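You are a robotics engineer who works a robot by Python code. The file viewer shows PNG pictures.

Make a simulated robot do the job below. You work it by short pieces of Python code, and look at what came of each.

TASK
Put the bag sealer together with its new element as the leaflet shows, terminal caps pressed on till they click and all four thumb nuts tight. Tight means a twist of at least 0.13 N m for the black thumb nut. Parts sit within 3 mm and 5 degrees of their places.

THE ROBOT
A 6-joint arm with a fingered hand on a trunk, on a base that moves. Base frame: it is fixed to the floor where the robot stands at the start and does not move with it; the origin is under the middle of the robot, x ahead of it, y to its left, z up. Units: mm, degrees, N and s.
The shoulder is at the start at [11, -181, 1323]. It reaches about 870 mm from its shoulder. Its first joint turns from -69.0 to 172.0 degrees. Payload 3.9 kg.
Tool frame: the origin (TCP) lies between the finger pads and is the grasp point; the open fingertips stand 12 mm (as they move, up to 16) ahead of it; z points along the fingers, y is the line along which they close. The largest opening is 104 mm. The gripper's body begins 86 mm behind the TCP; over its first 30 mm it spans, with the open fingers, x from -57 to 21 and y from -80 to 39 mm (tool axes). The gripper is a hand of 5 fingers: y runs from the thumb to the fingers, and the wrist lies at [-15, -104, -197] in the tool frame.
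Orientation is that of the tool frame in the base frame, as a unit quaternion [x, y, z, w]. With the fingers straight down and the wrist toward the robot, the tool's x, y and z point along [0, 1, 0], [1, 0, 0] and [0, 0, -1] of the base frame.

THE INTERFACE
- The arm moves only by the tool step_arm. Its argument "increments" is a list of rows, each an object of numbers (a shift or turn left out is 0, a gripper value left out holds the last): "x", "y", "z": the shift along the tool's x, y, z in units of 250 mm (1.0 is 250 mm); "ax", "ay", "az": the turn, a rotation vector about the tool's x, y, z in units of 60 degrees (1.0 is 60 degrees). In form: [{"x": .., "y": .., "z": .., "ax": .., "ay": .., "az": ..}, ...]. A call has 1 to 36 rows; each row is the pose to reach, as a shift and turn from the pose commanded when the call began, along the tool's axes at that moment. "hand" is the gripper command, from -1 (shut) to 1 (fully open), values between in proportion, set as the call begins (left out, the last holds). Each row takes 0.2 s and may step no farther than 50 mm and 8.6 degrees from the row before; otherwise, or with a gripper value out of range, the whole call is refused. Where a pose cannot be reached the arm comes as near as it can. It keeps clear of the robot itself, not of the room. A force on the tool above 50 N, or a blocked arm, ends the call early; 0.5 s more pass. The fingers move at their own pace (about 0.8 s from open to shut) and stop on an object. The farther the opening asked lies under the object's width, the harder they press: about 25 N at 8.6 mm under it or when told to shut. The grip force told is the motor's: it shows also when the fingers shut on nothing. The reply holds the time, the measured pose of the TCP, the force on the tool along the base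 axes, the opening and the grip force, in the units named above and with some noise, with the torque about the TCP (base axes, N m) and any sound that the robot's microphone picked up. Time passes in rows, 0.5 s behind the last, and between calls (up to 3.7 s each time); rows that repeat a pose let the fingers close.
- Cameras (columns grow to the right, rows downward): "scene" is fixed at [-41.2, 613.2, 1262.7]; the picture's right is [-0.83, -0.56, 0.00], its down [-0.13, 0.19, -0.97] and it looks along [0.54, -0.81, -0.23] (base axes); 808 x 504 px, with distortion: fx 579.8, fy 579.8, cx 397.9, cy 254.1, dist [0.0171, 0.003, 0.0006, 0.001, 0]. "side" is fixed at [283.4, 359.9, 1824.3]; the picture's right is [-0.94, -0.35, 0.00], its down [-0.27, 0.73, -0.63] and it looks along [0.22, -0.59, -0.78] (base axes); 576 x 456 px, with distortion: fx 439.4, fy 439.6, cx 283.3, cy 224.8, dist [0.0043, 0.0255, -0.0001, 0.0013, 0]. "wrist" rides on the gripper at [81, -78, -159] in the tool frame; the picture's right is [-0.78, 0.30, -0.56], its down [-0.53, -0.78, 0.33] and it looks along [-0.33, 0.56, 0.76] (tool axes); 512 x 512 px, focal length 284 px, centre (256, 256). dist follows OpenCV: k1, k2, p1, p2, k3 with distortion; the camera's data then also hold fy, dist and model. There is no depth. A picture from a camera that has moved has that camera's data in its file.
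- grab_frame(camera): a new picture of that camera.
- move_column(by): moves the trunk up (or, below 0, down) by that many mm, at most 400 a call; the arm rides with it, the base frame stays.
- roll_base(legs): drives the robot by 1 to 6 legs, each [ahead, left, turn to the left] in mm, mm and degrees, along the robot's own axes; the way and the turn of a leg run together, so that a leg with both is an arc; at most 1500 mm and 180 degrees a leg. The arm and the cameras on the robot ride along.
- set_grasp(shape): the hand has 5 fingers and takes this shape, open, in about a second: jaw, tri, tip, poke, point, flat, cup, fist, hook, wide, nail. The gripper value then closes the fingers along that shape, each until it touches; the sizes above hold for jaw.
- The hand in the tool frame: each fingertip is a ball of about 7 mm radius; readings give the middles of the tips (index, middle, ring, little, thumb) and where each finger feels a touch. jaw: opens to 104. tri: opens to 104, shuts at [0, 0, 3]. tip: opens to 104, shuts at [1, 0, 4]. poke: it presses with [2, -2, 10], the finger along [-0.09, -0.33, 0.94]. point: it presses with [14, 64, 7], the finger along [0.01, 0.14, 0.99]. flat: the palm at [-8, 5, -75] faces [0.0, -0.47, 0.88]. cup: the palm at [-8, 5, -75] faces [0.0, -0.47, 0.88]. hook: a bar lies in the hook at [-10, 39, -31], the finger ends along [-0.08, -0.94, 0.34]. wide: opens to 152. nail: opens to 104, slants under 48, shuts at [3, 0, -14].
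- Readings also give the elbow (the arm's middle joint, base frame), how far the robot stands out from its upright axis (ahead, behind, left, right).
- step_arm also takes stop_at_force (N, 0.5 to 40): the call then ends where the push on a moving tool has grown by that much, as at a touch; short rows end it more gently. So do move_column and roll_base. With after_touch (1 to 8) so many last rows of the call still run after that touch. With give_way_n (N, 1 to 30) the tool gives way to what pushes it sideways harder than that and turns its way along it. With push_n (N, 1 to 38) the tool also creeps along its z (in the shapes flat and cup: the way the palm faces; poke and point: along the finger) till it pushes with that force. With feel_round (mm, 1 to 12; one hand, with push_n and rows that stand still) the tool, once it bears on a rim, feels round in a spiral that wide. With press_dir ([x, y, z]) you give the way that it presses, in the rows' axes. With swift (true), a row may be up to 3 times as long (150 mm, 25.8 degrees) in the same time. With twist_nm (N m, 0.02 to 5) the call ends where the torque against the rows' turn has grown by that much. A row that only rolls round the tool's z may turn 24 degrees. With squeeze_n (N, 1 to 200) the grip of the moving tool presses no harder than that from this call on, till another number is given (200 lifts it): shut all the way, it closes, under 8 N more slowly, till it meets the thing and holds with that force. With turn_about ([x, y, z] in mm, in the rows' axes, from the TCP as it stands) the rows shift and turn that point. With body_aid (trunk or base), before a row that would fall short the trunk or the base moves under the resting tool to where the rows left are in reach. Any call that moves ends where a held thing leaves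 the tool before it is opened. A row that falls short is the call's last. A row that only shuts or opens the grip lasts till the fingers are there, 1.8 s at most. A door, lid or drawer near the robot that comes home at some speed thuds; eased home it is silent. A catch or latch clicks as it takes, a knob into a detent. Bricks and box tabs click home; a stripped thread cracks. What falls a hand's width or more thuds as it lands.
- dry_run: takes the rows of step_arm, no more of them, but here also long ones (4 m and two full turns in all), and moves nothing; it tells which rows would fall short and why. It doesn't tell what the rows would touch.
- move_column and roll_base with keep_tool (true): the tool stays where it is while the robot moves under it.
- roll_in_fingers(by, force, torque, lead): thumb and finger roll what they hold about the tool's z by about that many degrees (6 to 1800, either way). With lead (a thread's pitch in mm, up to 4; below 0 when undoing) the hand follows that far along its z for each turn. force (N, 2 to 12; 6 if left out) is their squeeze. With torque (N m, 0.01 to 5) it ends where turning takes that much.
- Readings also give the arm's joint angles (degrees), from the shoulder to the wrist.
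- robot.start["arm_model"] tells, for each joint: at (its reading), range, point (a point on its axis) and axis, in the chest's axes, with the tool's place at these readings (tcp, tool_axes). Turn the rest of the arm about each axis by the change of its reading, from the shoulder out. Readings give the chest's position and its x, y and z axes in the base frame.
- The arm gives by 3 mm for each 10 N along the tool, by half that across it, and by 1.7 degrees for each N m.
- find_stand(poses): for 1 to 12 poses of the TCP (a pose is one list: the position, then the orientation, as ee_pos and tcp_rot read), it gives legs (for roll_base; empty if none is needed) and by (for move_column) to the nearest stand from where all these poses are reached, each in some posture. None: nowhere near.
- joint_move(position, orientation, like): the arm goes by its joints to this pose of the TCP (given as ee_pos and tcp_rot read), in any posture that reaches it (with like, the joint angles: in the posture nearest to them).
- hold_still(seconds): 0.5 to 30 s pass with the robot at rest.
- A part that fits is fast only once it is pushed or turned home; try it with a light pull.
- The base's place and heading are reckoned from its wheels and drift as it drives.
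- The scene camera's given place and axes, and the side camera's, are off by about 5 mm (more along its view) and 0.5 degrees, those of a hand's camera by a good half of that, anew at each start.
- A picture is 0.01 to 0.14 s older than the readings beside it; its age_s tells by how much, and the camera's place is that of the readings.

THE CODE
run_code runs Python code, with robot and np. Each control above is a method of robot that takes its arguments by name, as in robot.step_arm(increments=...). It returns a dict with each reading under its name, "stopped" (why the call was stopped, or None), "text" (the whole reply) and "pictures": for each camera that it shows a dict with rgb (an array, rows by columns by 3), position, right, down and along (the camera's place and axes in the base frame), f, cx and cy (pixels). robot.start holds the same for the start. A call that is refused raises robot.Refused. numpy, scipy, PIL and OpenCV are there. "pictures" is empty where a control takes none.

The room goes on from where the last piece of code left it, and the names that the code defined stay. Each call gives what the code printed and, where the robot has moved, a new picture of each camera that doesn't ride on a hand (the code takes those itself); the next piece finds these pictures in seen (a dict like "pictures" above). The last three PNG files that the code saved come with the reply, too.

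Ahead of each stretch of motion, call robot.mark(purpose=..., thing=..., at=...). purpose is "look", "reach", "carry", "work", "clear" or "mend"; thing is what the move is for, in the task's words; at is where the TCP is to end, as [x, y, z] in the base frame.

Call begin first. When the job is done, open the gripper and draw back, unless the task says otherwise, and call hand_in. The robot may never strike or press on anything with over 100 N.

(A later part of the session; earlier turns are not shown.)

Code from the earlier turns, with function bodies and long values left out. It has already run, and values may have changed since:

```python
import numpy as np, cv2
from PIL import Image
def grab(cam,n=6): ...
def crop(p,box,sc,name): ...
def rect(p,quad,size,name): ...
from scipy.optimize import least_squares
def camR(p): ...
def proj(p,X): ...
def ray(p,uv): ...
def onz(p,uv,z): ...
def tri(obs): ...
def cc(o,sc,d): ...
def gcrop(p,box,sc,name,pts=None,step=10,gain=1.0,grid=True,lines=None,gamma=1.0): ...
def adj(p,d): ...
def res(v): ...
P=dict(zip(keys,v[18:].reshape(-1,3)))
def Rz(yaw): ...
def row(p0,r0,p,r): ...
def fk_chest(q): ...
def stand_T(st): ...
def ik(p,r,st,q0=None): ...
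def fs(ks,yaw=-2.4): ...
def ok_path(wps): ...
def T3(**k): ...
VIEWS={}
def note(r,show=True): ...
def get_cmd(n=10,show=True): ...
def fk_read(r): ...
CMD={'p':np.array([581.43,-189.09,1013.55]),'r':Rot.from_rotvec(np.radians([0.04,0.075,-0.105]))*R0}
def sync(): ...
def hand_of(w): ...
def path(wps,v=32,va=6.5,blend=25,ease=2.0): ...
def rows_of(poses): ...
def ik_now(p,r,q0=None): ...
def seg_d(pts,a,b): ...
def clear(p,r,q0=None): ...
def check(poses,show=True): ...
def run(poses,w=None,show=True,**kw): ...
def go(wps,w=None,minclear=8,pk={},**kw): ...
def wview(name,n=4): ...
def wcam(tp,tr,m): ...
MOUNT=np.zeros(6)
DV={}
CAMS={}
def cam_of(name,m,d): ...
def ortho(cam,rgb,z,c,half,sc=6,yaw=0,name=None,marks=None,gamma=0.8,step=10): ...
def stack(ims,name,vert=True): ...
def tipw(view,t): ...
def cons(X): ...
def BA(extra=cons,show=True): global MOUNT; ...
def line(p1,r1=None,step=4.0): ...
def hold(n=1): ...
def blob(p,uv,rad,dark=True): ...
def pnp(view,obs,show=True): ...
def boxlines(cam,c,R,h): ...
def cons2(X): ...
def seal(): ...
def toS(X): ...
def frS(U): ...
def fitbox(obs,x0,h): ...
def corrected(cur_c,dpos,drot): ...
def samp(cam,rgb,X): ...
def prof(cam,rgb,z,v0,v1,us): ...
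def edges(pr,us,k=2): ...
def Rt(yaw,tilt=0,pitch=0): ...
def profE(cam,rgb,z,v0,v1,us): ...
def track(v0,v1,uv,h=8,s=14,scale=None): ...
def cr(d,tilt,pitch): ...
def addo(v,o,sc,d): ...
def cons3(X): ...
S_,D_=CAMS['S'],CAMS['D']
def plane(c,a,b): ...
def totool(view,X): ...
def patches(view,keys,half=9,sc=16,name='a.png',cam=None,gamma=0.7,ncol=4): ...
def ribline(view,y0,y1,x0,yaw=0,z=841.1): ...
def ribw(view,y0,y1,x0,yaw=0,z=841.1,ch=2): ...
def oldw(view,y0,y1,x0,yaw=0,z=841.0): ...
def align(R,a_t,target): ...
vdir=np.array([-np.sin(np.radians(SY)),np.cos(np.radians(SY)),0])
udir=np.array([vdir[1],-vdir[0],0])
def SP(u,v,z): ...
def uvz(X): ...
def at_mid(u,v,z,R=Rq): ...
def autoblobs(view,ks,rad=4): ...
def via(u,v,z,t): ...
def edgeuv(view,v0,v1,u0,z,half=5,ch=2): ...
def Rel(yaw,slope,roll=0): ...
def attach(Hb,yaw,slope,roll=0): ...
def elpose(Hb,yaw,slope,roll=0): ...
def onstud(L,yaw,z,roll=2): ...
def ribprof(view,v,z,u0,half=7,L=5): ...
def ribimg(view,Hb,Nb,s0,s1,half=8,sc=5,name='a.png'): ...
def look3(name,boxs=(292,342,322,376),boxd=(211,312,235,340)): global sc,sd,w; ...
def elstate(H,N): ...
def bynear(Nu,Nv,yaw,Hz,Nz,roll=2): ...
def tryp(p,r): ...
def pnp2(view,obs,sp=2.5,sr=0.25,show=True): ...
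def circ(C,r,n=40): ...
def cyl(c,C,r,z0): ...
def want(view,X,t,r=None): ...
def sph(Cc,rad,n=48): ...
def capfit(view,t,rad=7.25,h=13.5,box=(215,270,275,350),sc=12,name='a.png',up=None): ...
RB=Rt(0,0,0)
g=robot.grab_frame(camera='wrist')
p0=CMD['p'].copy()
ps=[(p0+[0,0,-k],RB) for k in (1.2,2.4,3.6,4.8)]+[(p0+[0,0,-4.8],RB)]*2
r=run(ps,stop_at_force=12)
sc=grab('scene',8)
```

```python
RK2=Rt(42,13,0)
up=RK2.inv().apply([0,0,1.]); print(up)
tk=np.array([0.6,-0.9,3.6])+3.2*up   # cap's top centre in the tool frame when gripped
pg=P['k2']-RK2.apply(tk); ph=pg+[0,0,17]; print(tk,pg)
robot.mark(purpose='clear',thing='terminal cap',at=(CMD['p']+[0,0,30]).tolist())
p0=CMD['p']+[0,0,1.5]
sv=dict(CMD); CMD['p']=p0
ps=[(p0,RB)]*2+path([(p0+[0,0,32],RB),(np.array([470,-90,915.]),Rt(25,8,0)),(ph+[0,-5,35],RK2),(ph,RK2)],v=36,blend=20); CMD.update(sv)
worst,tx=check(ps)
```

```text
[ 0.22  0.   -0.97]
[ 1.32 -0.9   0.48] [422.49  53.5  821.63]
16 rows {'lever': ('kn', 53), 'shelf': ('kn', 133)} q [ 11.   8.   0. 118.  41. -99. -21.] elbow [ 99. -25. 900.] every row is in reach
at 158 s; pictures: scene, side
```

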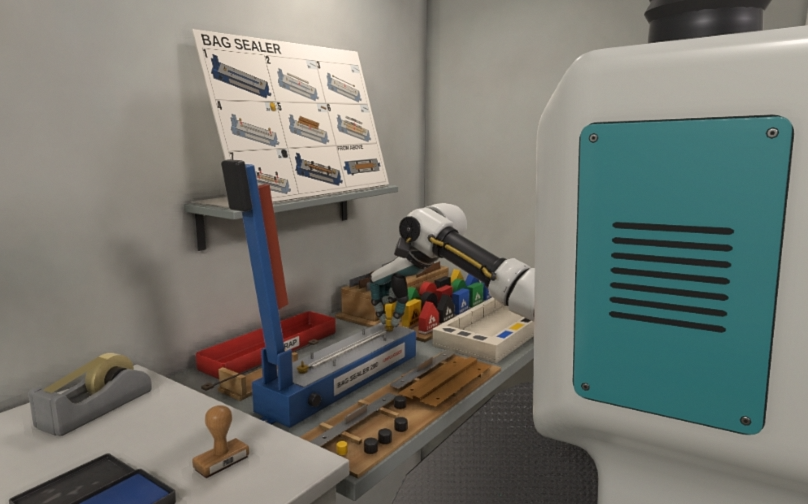

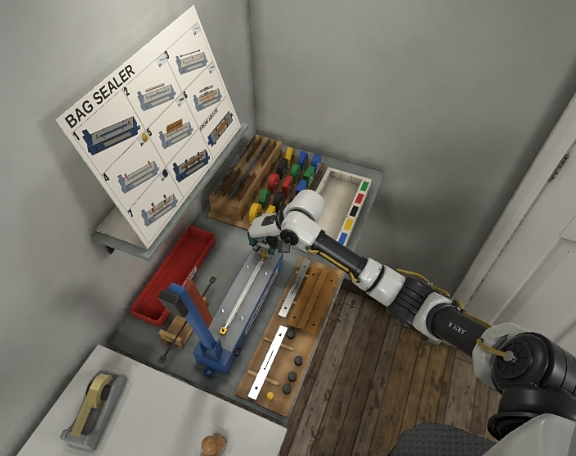

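```python
ps=[ps[0]]+ps
r=run(ps[:6],w=22) if False else None
robot.mark(purpose='reach',thing='second terminal cap',at=pg.tolist())
r=run(ps,w=22); print(r['fingertips'])
w=wview('w81'); DV['w81']=np.r_[np.array(r['ee_pos'])-CMD['p']+[0,1,1],0,0,0]
org=patches('w81',['k2','n4','n3','b2N','n2'],half=18,sc=8,gamma=0.55)
Image.fromarray(w['rgb']).resize((1024,1024),Image.BICUBIC).save('b.png')
sc=grab('scene',8); gcrop(sc,(375,300,405,335),20,'c.png',gamma=0.8,step=5,pts=proj(S_,[P['tB'],P['tBtop']]))
```

```text
t 161.9 pos [423.5, 54.5, 840.8] F [-0.1, 0.3, -0.6] T [0.01, 0.02, 0.01] w 20.3 g 0.0 stop None
    joints allow a turn about the tool's z of: [20.0, -50.0]
[[0.1, 19.0, 5.2], [-9.8, -2.6, -47.1], [-25.0, -7.4, -55.3], [-37.2, -8.4, -62.1], [-0.1, -20.1, 2.8]]
at 162 s; pictures: scene, side, a.png, b.png, c.png
```

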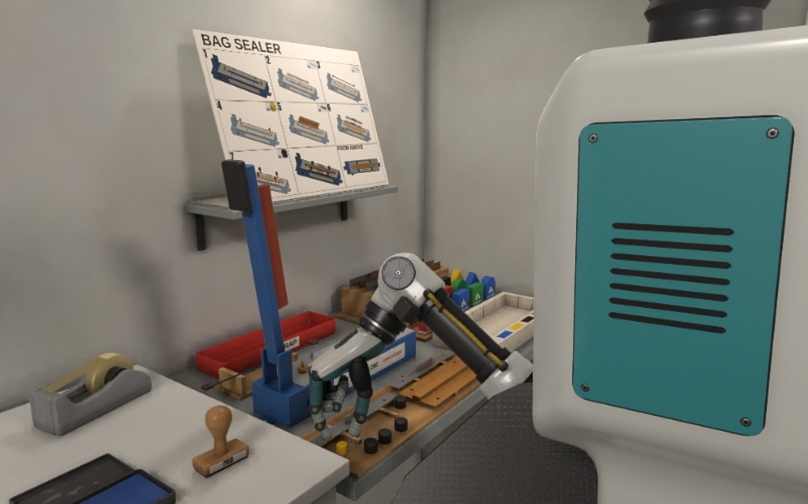

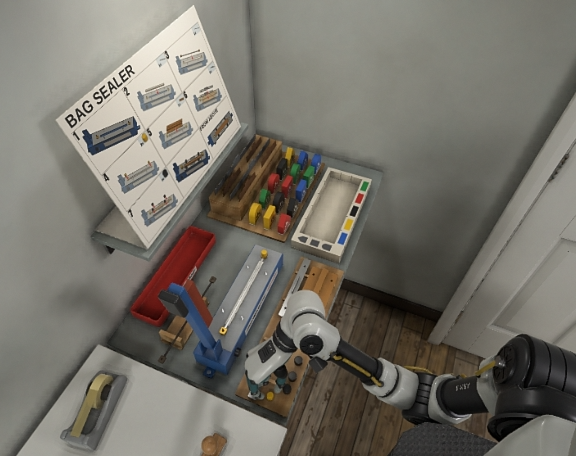

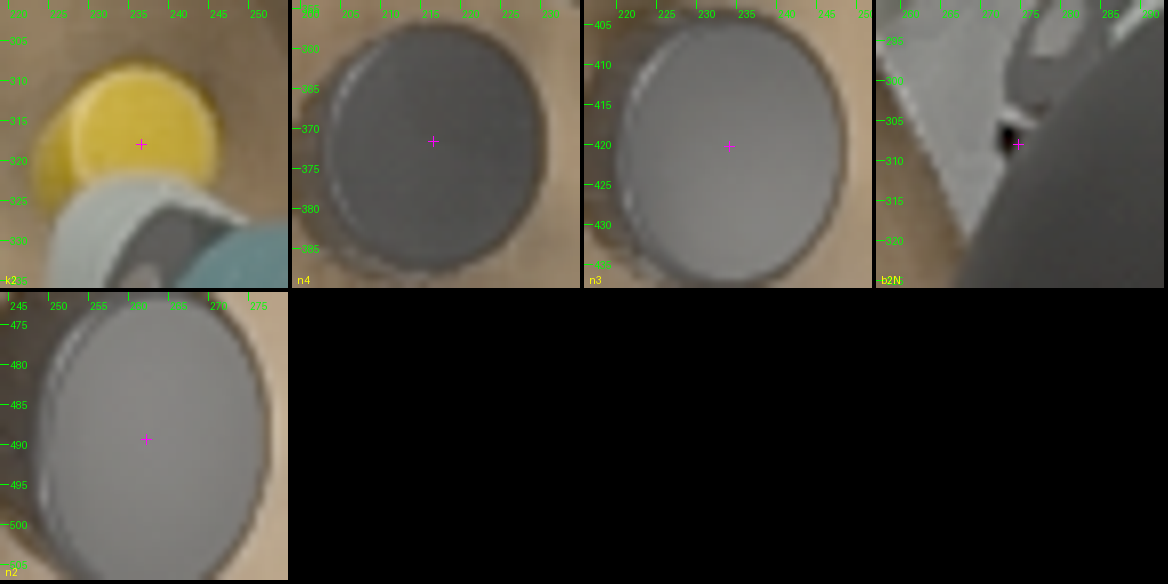

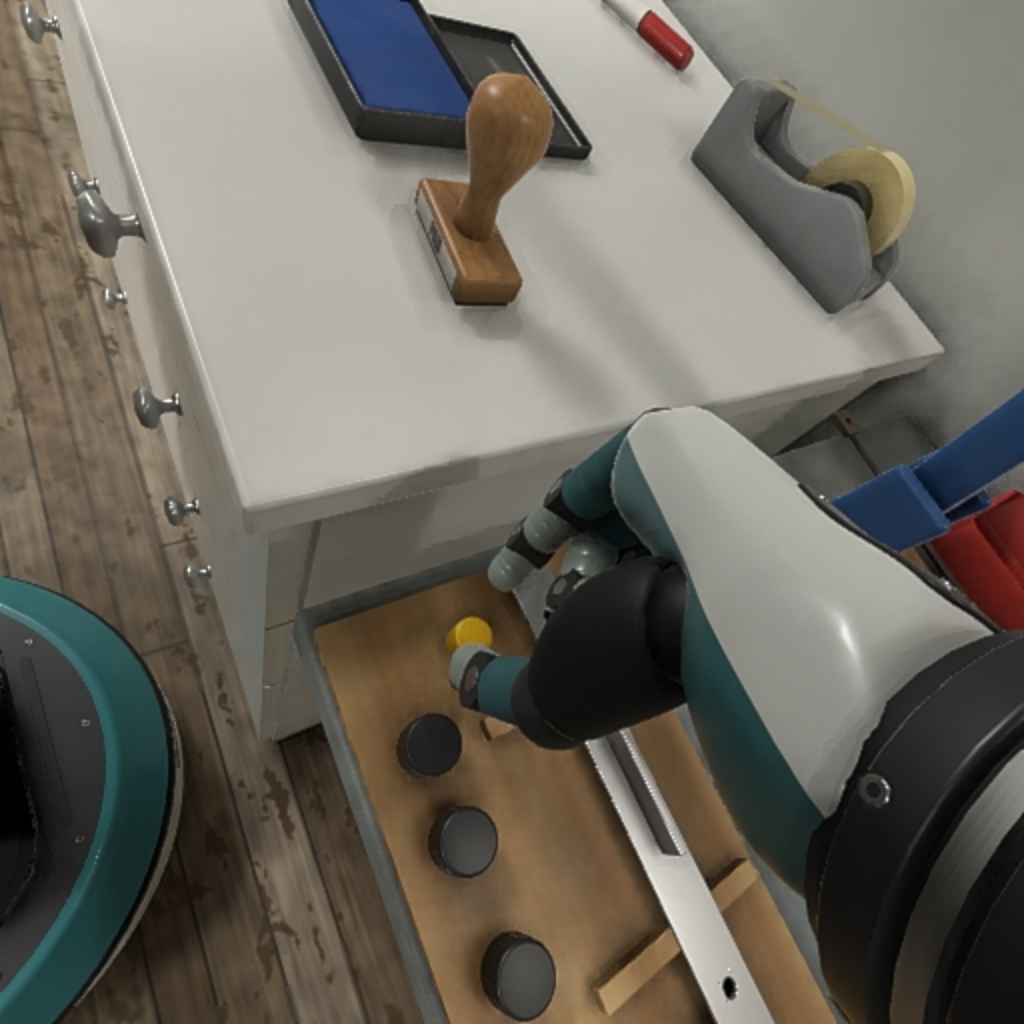

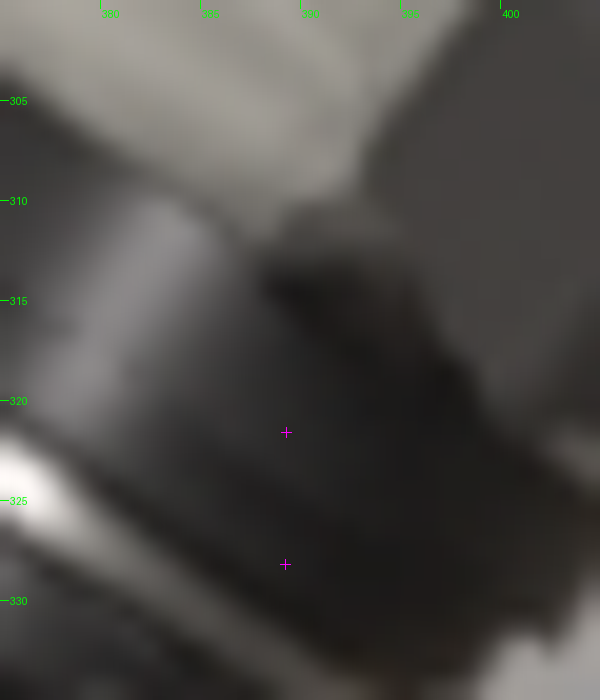

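```python
ob=autoblobs('w81',['b2F'],rad=7); print(ob)
c=pnp2('w81',dict(k2=(236.9,317.9),n4=(217.0,372.3),n3=(234.5,420.8),n2=(263.3,490.3),b2F=ob['b2F']))
K=onz(c,(236.9,317.9),821.5); print(K,totool('w81',K), 'ee-cmd',np.array(r['ee_pos'])-CMD['p'])
DV['w81x']=DV['w81'].copy(); DV['w81x'][:3]-=0.5*(np.array(r['ee_pos'])-CMD['p'])
p=want('w81x',K,tk); print(p)
r=run(path([(p+[0,0,7],RK2),(p,RK2)],v=6,blend=2)); print(r['fingertips'])
w=wview('w82'); DV['w82']=DV['w81x'].copy()
capfit('w82',tk,name='b.png',box=(215,270,275,350))
org=patches('w82',['n4','n3','b2F','n2'],half=18,sc=8,gamma=0.55)
```

```text
{'b2F': array([364.72, 494.05])}
w81 [ 1.44  2.1   2.08 -0.11 -0.   -0.34] {'k2': [-0.1, 0.0], 'n4': [-0.1, -0.2], 'n3': [0.3, 0.0], 'n2': [-0.0, -0.2], 'b2F': [-0.0, 0.3]}
[420.99  53.91 821.5 ] [-3.62 -3.3  18.89] ee-cmd [1.01 1.   2.17]
[421.65  51.87 820.68]
t 163.4 pos [422.0, 51.8, 819.7] F [0.4, 0.0, -0.6] T [0.02, -0.02, 0.04] w 20.3 g 0.0 stop None
    joints allow a turn about the tool's z of: [20.0, -50.0]
[[0.1, 19.0, 5.2], [-9.8, -2.6, -47.1], [-25.0, -7.4, -55.3], [-37.2, -8.4, -62.1], [-0.1, -20.1, 2.8]]
at 163 s; pictures: scene, side, b.png, a.png
```

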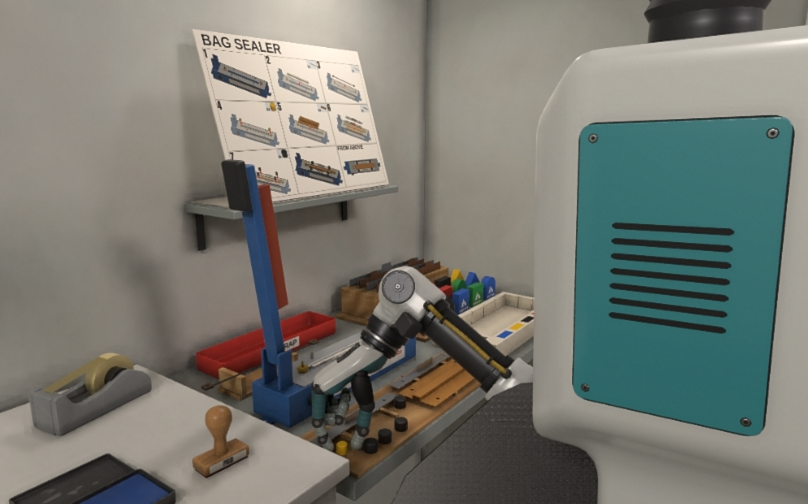

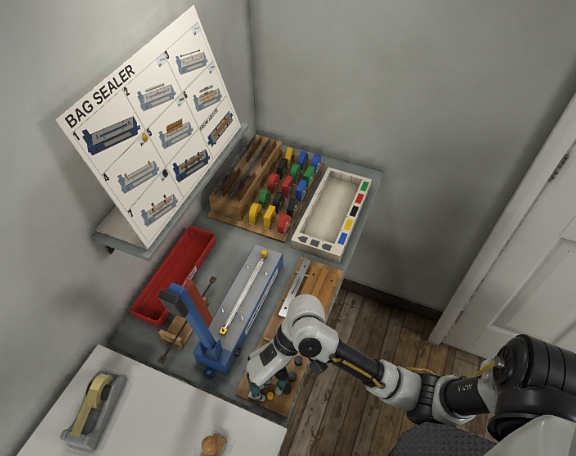

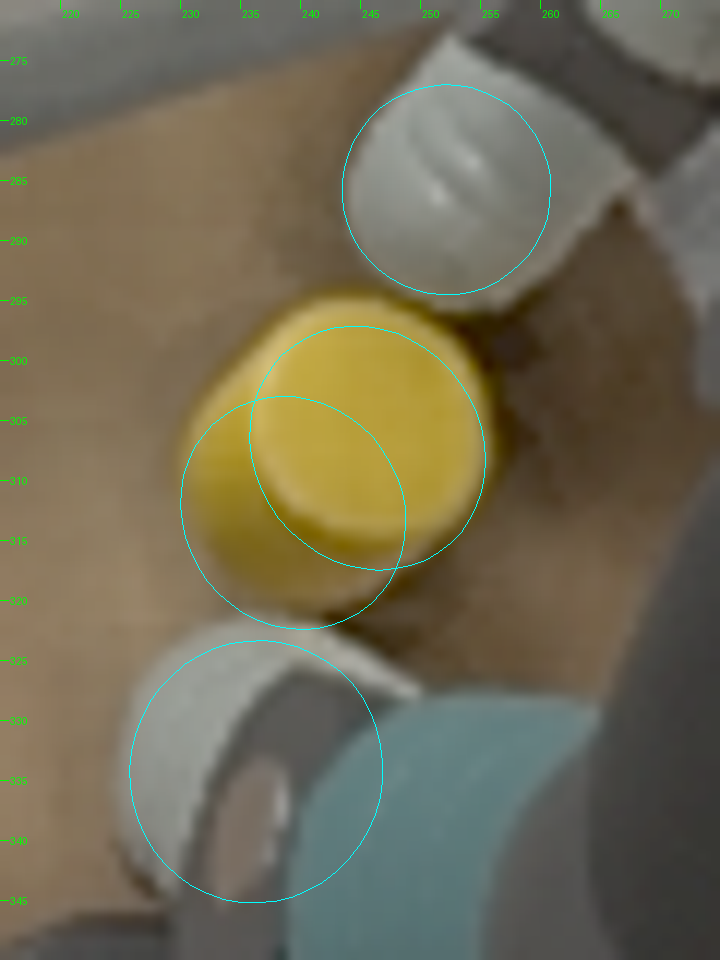

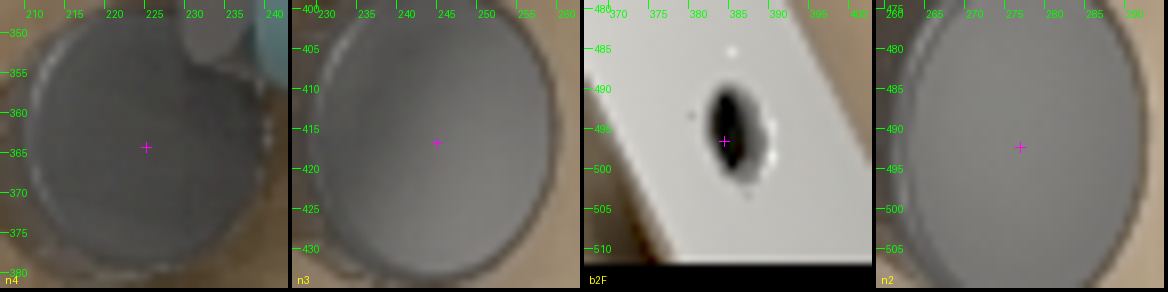

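```python
c=pnp2('w82',dict(k2=(246.0,304.9),n4=(224.9,362.4),n3=(244.7,415.8),n2=(277.7,491.3),b2F=(385.3,495.2)))
t=totool('w82',onz(c,(246.0,304.9),821.5)); print(t,tk)
d=t-tk; d-=up*(d@up); print(d)
p=CMD['p']+RK2.apply(d*1.1)
r=run([(p,RK2)]*5,w=0,squeeze_n=5); print(r['fingertips'])
w=wview('w83'); capfit('w83',tk,name='b.png',box=(215,270,275,350))
```

```text
w82 [ 1.21  0.43 -0.99 -0.2  -0.05 -0.41] {'k2': [-0.5, 0.1], 'n4': [0.2, 0.1], 'n3': [0.4, -0.5], 'n2': [-0.4, -0.0], 'b2F': [0.1, 0.2]}
[ 2.58 -0.18 -1.27] [ 1.32 -0.9   0.48]
[0.82 0.72 0.19]
t 164.8 pos [422.6, 54.8, 819.3] F [-0.4, -0.5, 0.4] T [0.0, 0.03, 0.0] w 4.0 g 5.0 stop None
    mean force: [-0.02, 0.06, 0.2]
    touch: [[0.6, 5.6, 4.7], -, -, -, [0.0, -8.6, 2.9]]
    joints allow a turn about the tool's z of: [20.0, -50.0]
[[0.8, 10.6, 4.3], [-8.8, -2.9, -53.4], [-24.6, -7.1, -61.5], [-35.8, -6.4, -66.8], [0.1, -14.4, 3.4]]
at 165 s; pictures: scene, side, b.png
```

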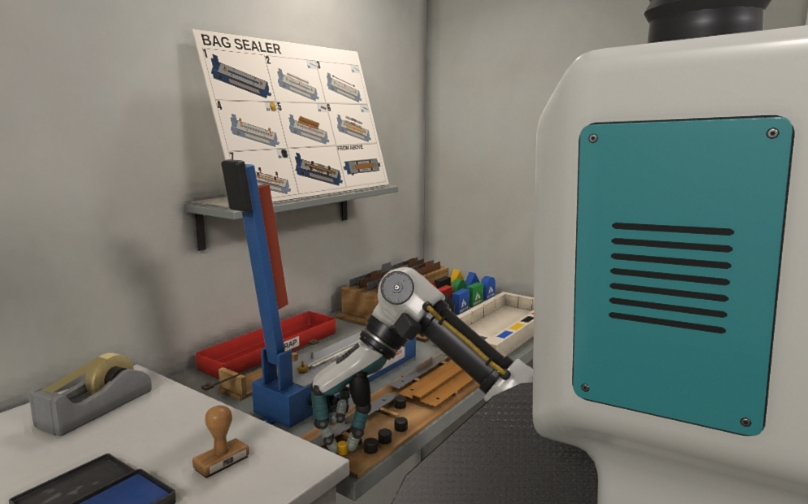

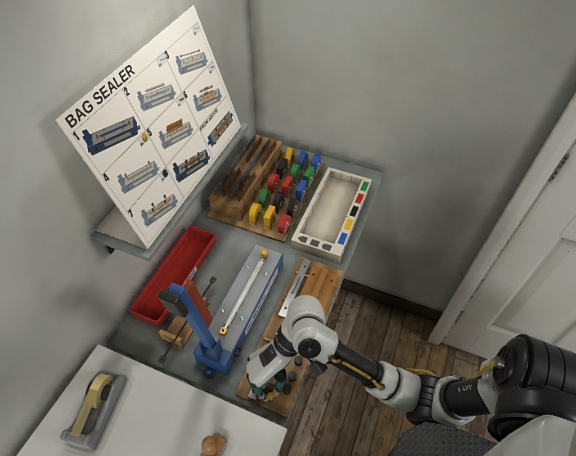

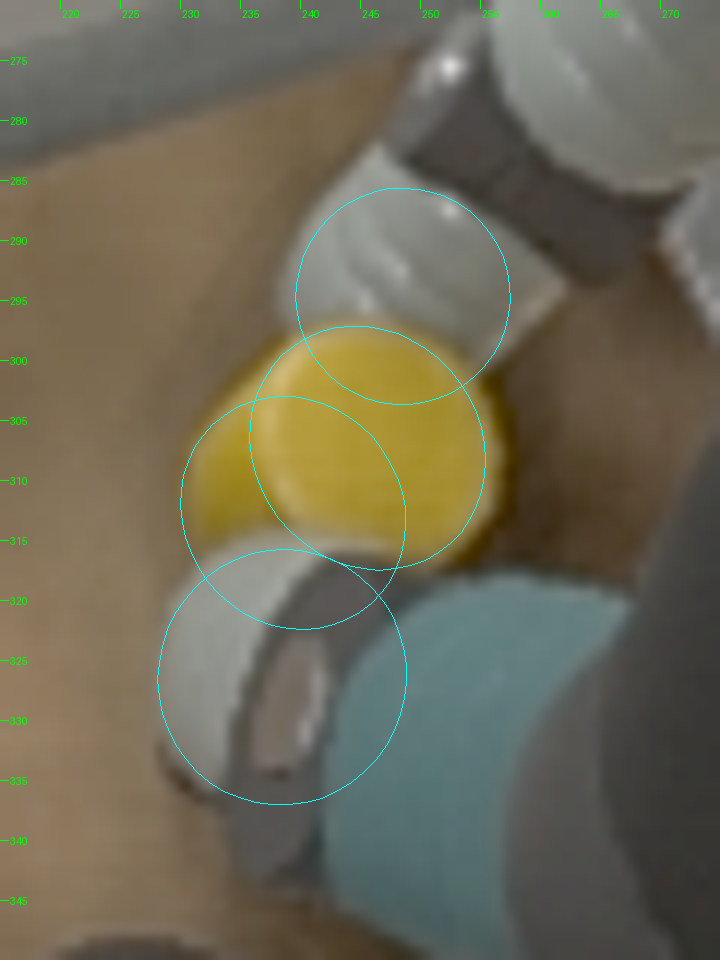

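```python
RA=Rt(0,13,0); tk2=np.array([1.4,-1.6,-1.2])
pA=SP(-0.1,118,874.3+8+13.5)-RA.apply(tk2); print(pA)
robot.mark(purpose='carry',thing='second terminal cap',at=pA.tolist())
p0=CMD['p'].copy()
ps=[(p0+[0,0,3],RK2),(p0+[0,0,10],RK2)]
sv=dict(CMD); CMD['p']=p0+[0,0,10]
ps+=path([(p0+[3,-8,50],RK2),(np.array([490,-35,905.]),Rt(15,13,0)),(pA+[-8,-5,9],RA),(pA,RA)],v=28,blend=18); CMD.update(sv)
worst,tx=check(ps); assert 'every row' in tx and worst['lever'][1]>15
r=run(ps); print(r['fingertips'])
w=wview('w84'); DV['w84']=np.r_[np.array(r['ee_pos'])-CMD['p'],0,0,0]
capfit('w84',tk2,name='b.png',box=(205,270,275,350))
Image.fromarray(w['rgb']).resize((1024,1024),Image.BICUBIC).save('a.png')
sc=grab('scene',10); sd=grab('side',10)
stack([gcrop(sc,(288,335,318,376),15,'t.jpg',gamma=0.8,step=5,pts=proj(S_,[P['tA'],P['tAtop']])),gcrop(sd,(210,310,238,340),20,'t.jpg',gamma=0.8,step=5,pts=proj(D_,[P['tA'],P['tAtop']]))],'c.png',vert=False)
```

```text
[575.07 -34.24 894.32]
13 rows {'lever': ('kn', 22), 'shelf': ('kn', 136)} q [ 30.  10.   0.  98.  20. -87.   9.] elbow [197. -34. 944.] every row is in reach
t 167.8 pos [575.1, -34.4, 892.1] F [0.0, 0.0, 0.2] T [0.01, -0.03, 0.04] w 3.9 g 5.0 stop None
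    touch: [[2.1, 5.7, 4.3], -, -, -, [0.6, -7.8, 3.0]]
    joints allow a turn about the tool's z of: [100.0, -100.0]
[[0.8, 10.6, 4.3], [-9.3, -2.5, -56.7], [-25.5, -5.9, -64.3], [-37.7, -5.8, -71.3], [0.4, -14.0, 4.3]]
at 168 s; pictures: scene, side, b.png, a.png, c.png
```

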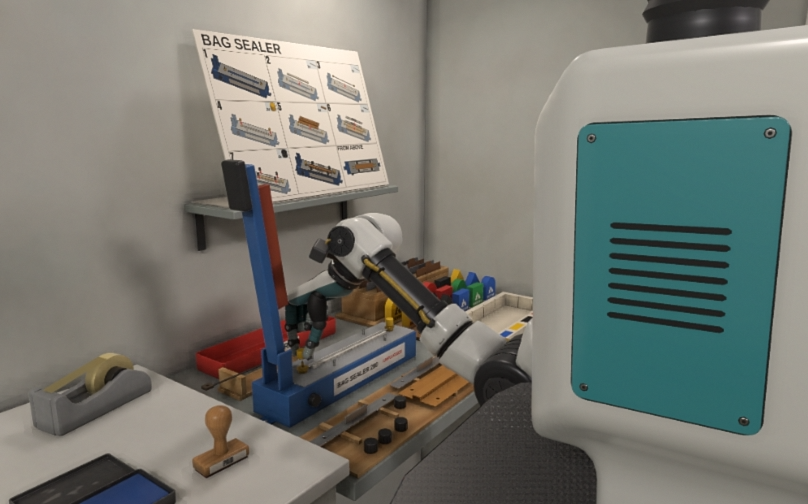

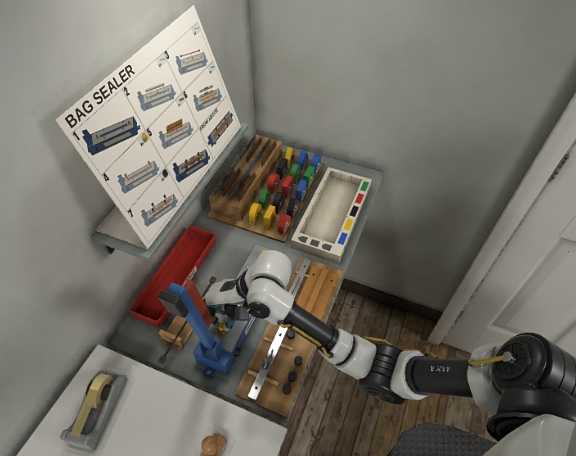

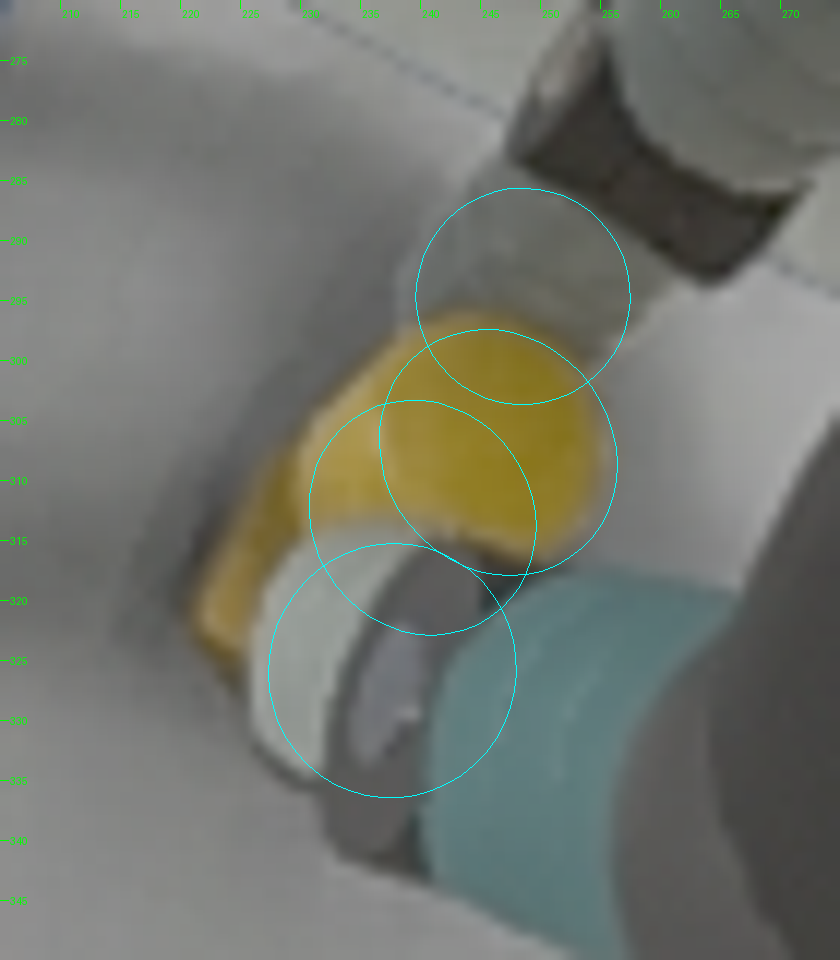

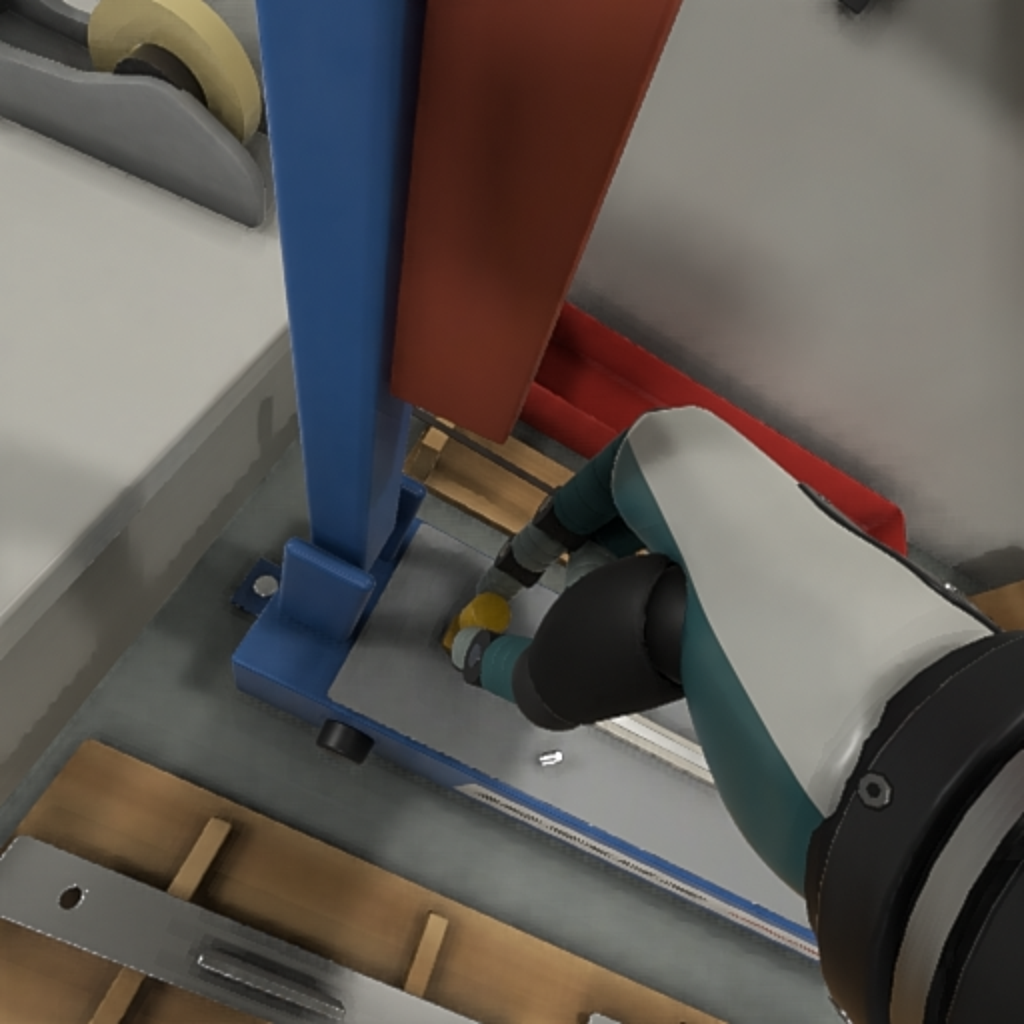

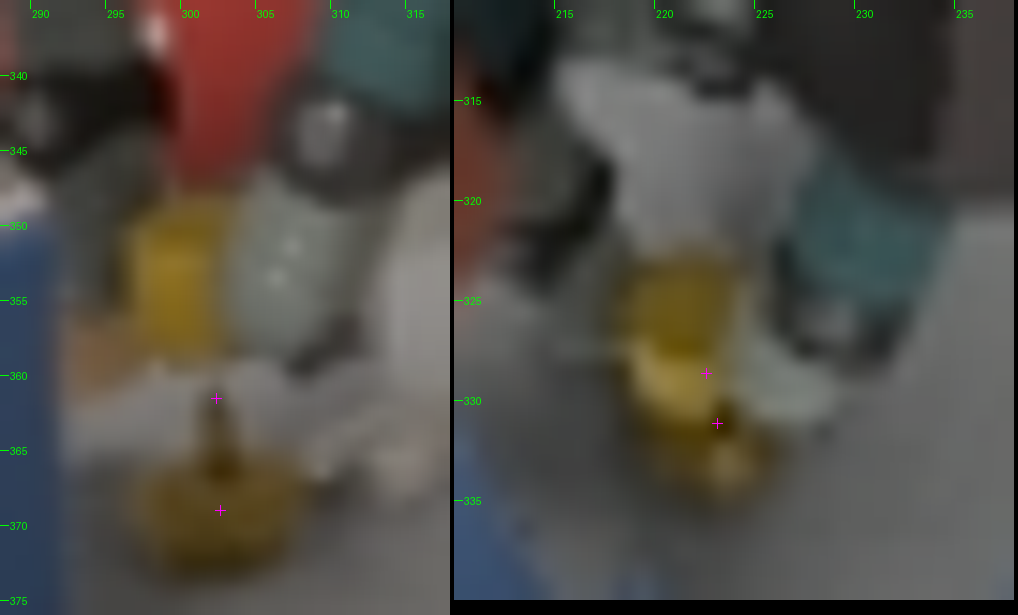

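```python
print([k for k in P])
org=patches('w84',['sNF','b2N','spNF','tA'],half=14,sc=10)
print(uvz(tipw('w84',tk2)))
```

```text
['tA', 'tB', 'slFB', 'slFF', 'slNB', 'slNF', 'eF', 'eN', 'oF', 'oN', 'b1F', 'b1N', 'b2F', 'b2N', 'cFB', 'cFF', 'cNB', 'cNF', 'n1', 'n2', 'n3', 'n4', 'k1', 'k2', 'stFB', 'stFF', 'stNB', 'stNF', 'sFB', 'sFF', 'sNB', 'sNF', 'plFB', 'plFF', 'padTop', 'padBot', 'levTop', 'shN', 'cheek', 'bodyNF', 'bodyNFb', 'bodyNB', 'gripT', 'tAtop', 'tBtop', 'rFB1', 'rFB2', 'rFF1', 'rFF2', 'rNB1', 'rNB2', 'rNF1', 'rNF2', 'oFh', 'spNB', 'spNF', 'spFB', 'spFF']
[ -0.06 117.84 893.58]
at 168 s; pictures: a.png
```

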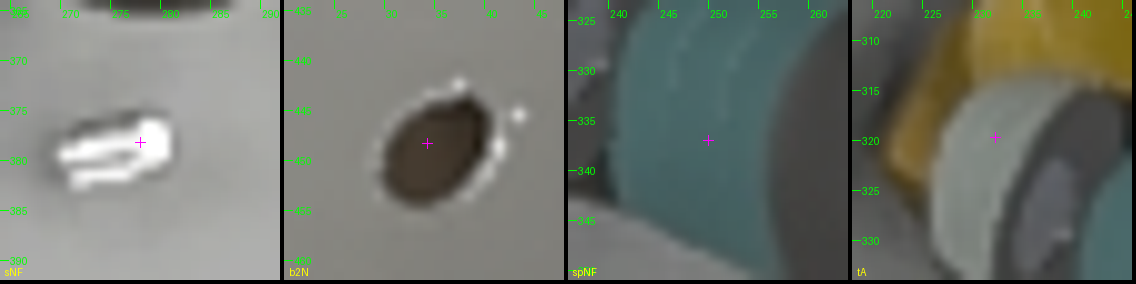

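```python
d0=DV['w84'].copy()
ob=dict(sNF=(279.0,378.2),b2N=(35.2,449.1)); X=np.array([P[k] for k in ob]); uv=np.array(list(ob.values()))
f=lambda d: np.r_[(d[:3]-d0[:3]-[0,0.3,0.3])/1.0,d[3:]/.15,((proj(cam_of('w84',MOUNT,d),X)-uv)/0.35).ravel()]
s=least_squares(f,d0); DV['w84']=s.x; c=CAMS['w84']=cam_of('w84',MOUNT,s.x); print(s.x.round(2),s.fun[6:]*.35)
for z in (892,893,894,895):
    T=onz(c,(245.8,306.3),z); B=onz(c,(238.7,311.3),z-13.5)
    print(z,uvz(T).round(1),totool('w84',T).round(1),uvz(B).round(1),proj(S_,T).round(1),proj(S_,B).round(1),proj(D_,T).round(1))
T=onz(c,(245.8,306.3),893.5)
stack([gcrop(sc,(288,335,318,376),15,'t.jpg',gamma=0.8,step=5,lines=cyl(S_,T,7.25,880)),gcrop(sd,(210,310,238,340),20,'t.jpg',gamma=0.8,step=5,lines=cyl(D_,T,7.25,880))],'c.png',vert=False)
gcrop(w,(215,285,265,335),16,'a.png',gamma=0.55,step=5,lines=cyl(c,T,7.25,880)+[proj(c,[SP(a,118+b,864.2) for a,b in ((-7,-8),(-7,8),(7,8),(7,-8),(-7,-8))])])
```

```text
[-0.05  0.35 -2.52  0.01 -0.05 -0.1 ] [-0.05  0.14  0.01 -0.1 ]
892 [  1. 119. 892.] [ 1.7 -0.5  0.2] [  1.  119.7 878.5] [[301.1 351.4]] [[301.1 359.3]] [[221.2 325.4]]
893 [  0.5 119.2 893. ] [ 2.1 -0.9 -0.7] [  0.6 119.9 879.5] [[301.2 351. ]] [[301.1 358.8]] [[221.3 325.4]]
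894 [  0.  119.4 894. ] [ 2.6 -1.4 -1.7] [  0.1 120.1 880.5] [[301.3 350.5]] [[301.2 358.4]] [[221.4 325.3]]
895 [ -0.4 119.6 895. ] [ 3.  -1.8 -2.6] [ -0.3 120.3 881.5] [[301.4 350. ]] [[301.3 357.9]] [[221.5 325.2]]
at 168 s; pictures: c.png, a.png
```

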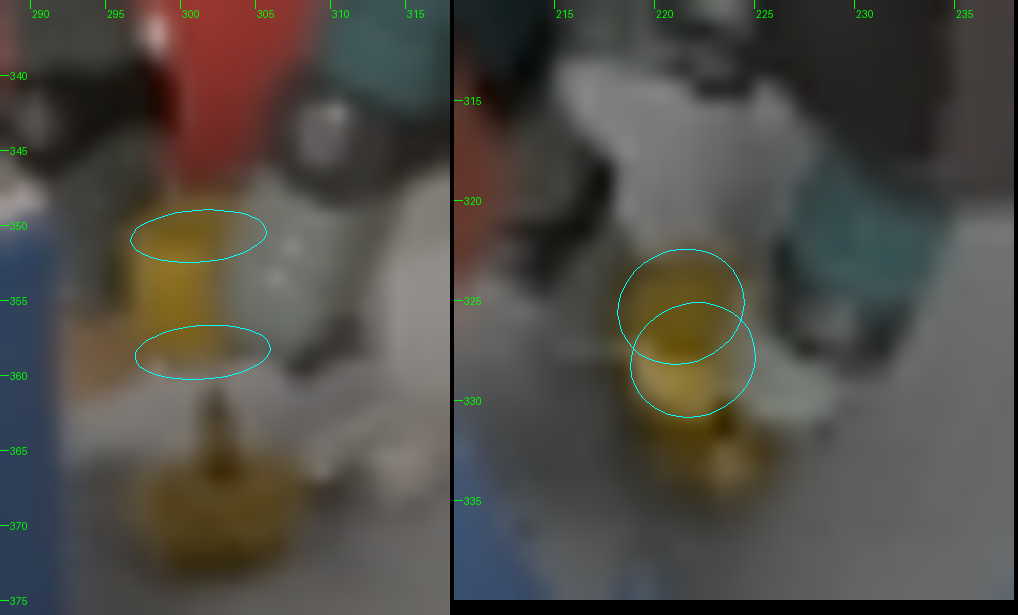

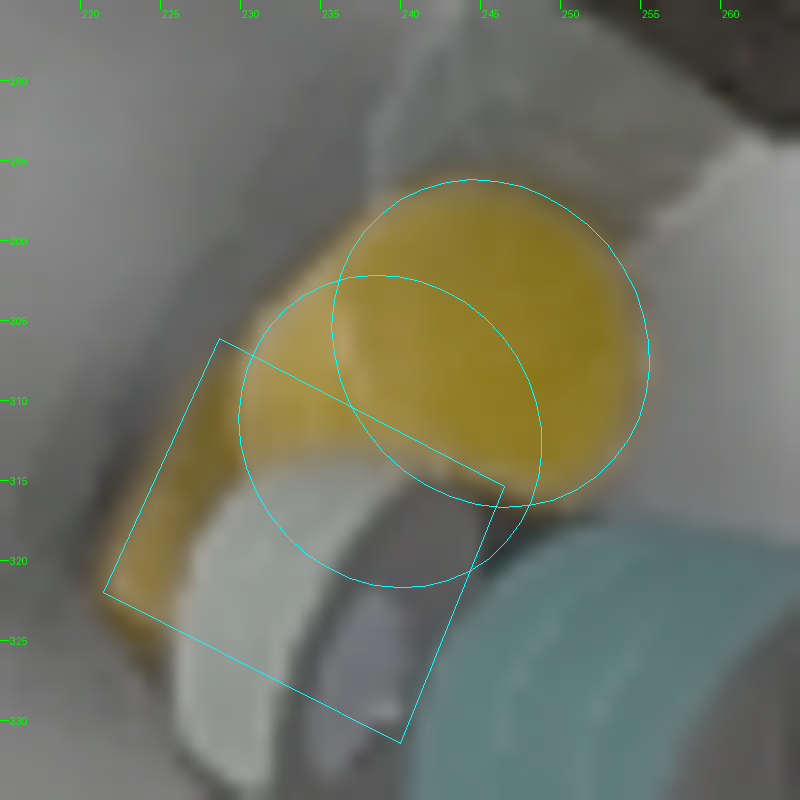

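```python
dl=-0.35*udir-2.0*vdir
p1=CMD['p']+dl+[0,0,-3.5]; p2=CMD['p']+dl+[0,0,-18.0]; print(p2)
robot.mark(purpose='carry',thing='second terminal cap',at=p2.tolist())
ps=[(p1,RA)]*2+[(p1+(p2-p1)*k/7,RA) for k in range(1,8)]+[(p2,RA)]
r=run(ps,stop_at_force=3); print(r['fingertips'])
w=wview('w85'); DV['w85']=DV['w84'].copy()
capfit('w85',[2.4,-1.2,-1.3],name='b.png',box=(205,270,275,350))
sc=grab('scene',10); sd=grab('side',10)
T=SP(-0.1,118,879.5)
stack([gcrop(sc,(288,335,318,376),15,'t.jpg',gamma=0.8,step=5,lines=cyl(S_,T,7.25,866)),gcrop(sd,(210,310,238,340),20,'t.jpg',gamma=0.8,step=5,lines=cyl(D_,T,7.25,866))],'c.png',vert=False)
```

```text
[574.63 -36.22 876.32]
t 170.5 pos [575.8, -37.3, 877.4] F [-1.2, 1.0, 0.9] T [0.02, -0.05, -0.01] w 4.1 g 5.2 stop stopped in row 10: the force on the tool changed by as much as was asked; the commanded pose now lies on the row's line, as far along as the tool got
    touch: [[1.3, 5.4, 4.4], -, -, -, [1.1, -7.6, 2.6]]
    joints allow a turn about the tool's z of: [110.0, -100.0]
    stopped in row 10: the force on the tool changed by as much as was asked; the commanded pose now lies on the row's line, as far along as the tool got
cmd [574.92 -35.91 876.48] rot err [12.96 -0.05 -0.1 ] rms 0.4993697721493219
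[[0.8, 10.6, 4.3], [-9.3, -2.5, -56.7], [-25.5, -5.9, -64.3], [-37.7, -5.8, -71.3], [1.2, -14.4, 3.0]]
at 171 s; pictures: scene, side, b.png, c.png
```

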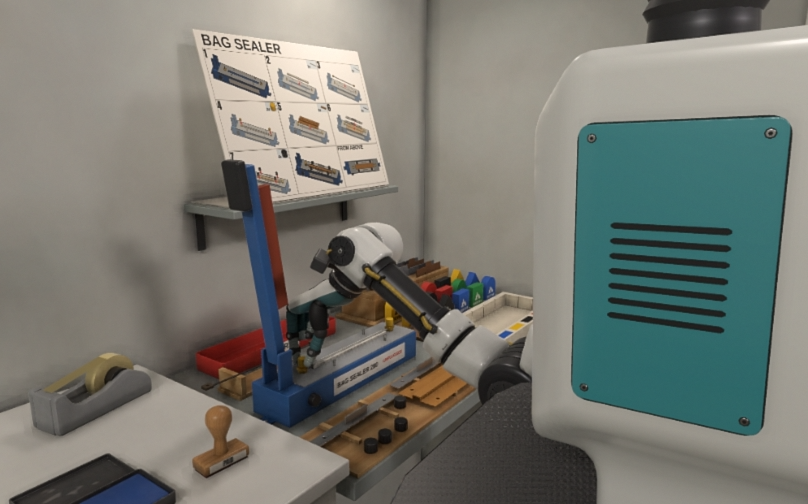

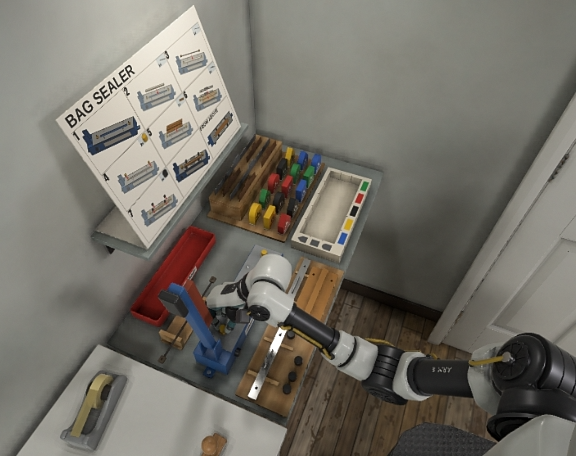

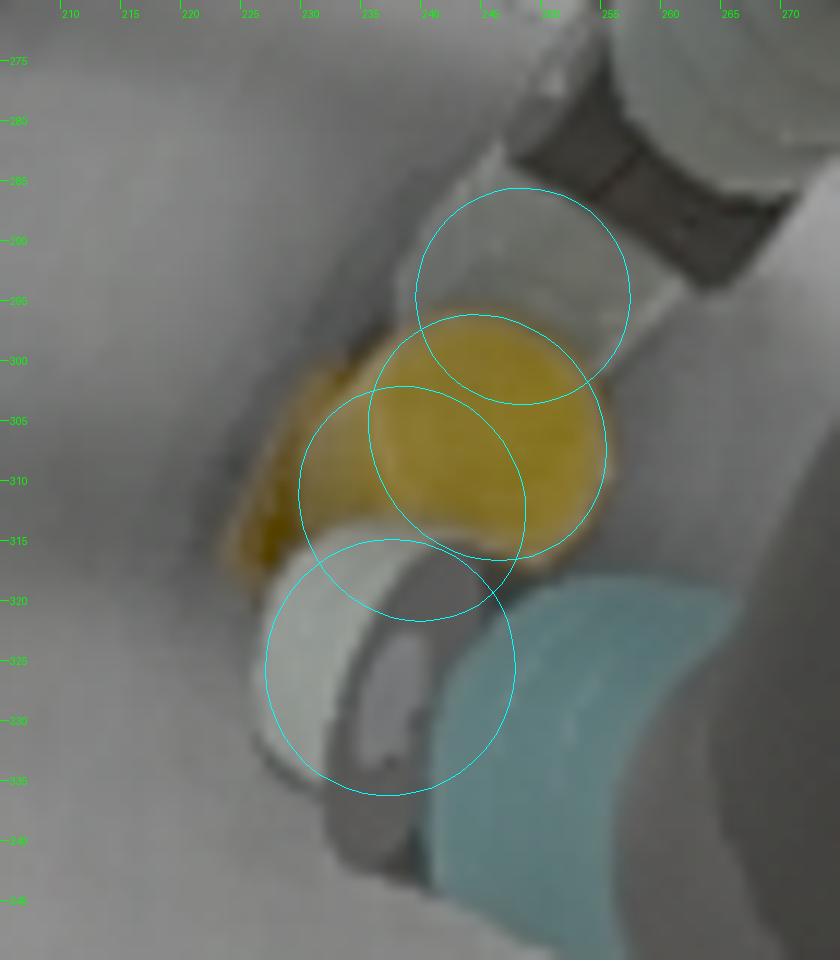

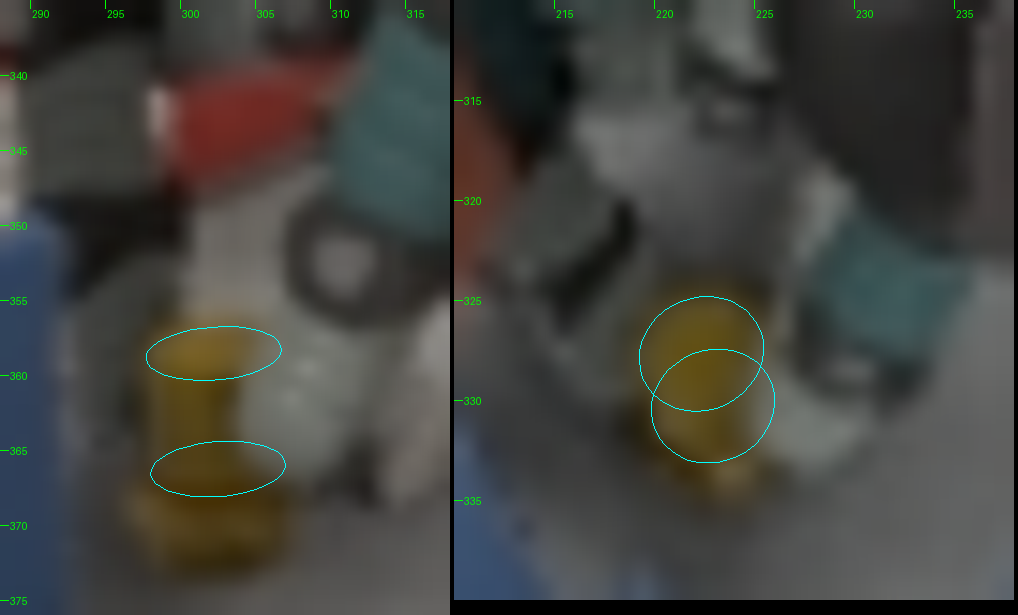

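```python
RP=Rt(0,12,-12)
robot.mark(purpose='clear',thing='second terminal cap',at=(CMD['p']+[0,-4,36]).tolist())
p0=CMD['p']+[0,0,0.7]
sv=dict(CMD); CMD['p']=p0
ps=[(p0,RA)]*3+path([(p0+[0,0,16],RA),(p0+[0,-3,36],RP)],v=14,blend=8); CMD.update(sv)
worst,tx=check(ps); assert 'every row' in tx and worst['lever'][1]>12
r=run(ps,w=23); print(r['fingertips'])
sc=grab('scene',10)
gcrop(sc,(288,335,318,376),15,'c.png',gamma=0.8,step=5,lines=cyl(S_,T,7.25,866))
```

```text
8 rows {'lever': ('fing', 29), 'shelf': ('kn', 130)} q [ 23.  11.   0. 106.  17. -76.  10.] elbow [163. -38. 927.] every row is in reach
t 172.4 pos [574.1, -39.3, 913.8] F [0.3, -0.3, -0.7] T [0.01, -0.01, -0.01] w 23.5 g 0.1 stop None
    joints allow a turn about the tool's z of: [100.0, -110.0]
[[0.4, 19.2, 4.2], [-8.4, -3.3, -47.9], [-24.7, -7.5, -56.2], [-35.9, -8.7, -61.6], [0.1, -19.6, 2.7]]
at 172 s; pictures: scene, side, c.png
```

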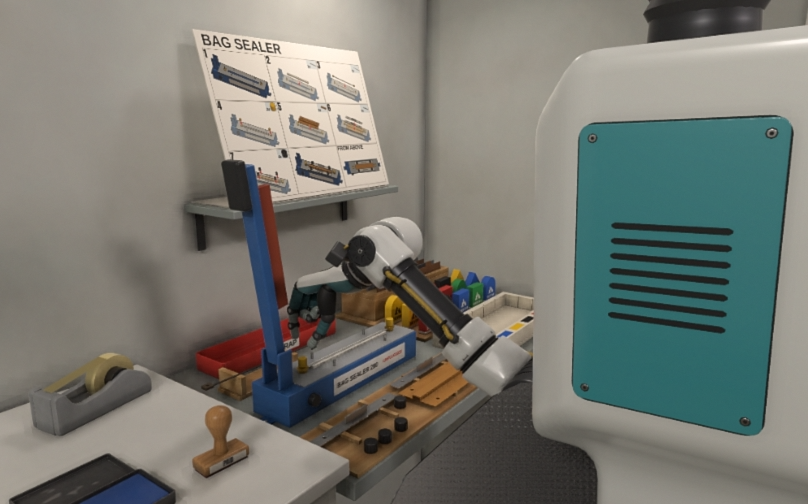

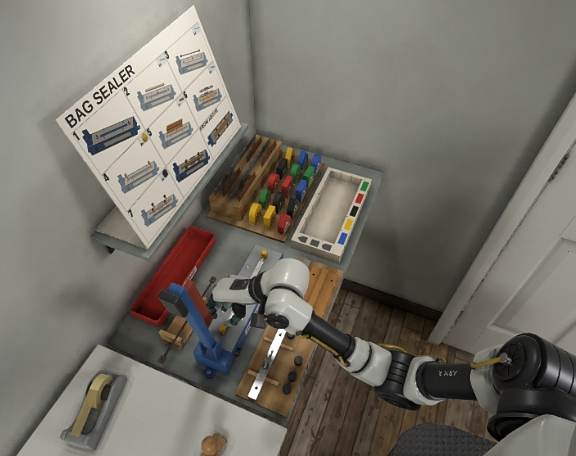

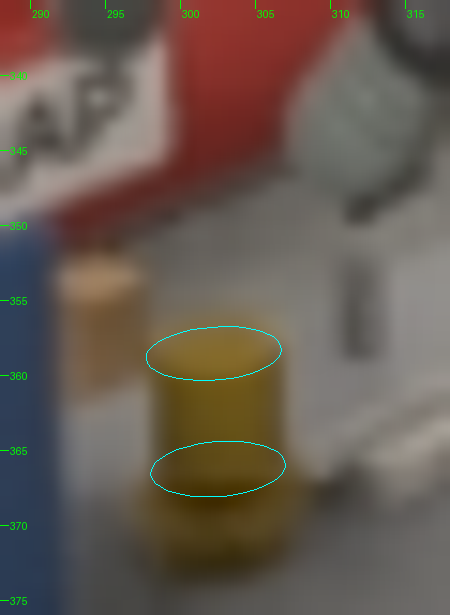

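```python
robot.mark(purpose='reach',thing='second terminal cap',at=SP(0,118,890).tolist())
r=note(robot.set_grasp(shape='poke')); print(r['fingertips'])
w=wview('w86'); DV['w86']=np.r_[np.array(r['ee_pos'])-CMD['p'],0,0,0]
c=cam_of('w86',MOUNT,DV['w86'])
gcrop(w,(185,260,295,370),9,'a.png',gamma=0.55,step=10,lines=cyl(c,SP(-0.1,118,880),7.25,866.5)+[sph(r['fingertips'][0],6.5)])
```

```text
t 174.0 pos [574.1, -39.1, 914.0] F [0.5, 0.7, -0.1] T [0.01, 0.0, -0.01] w 0.1 g 0.1 stop None
[[2.3, 3.5, 4.3], [-9.3, -2.7, -42.3], [-24.4, -7.4, -49.0], [-38.2, -8.2, -54.7], [11.4, 1.7, -38.9]]
at 174 s; pictures: scene, side, a.png
```

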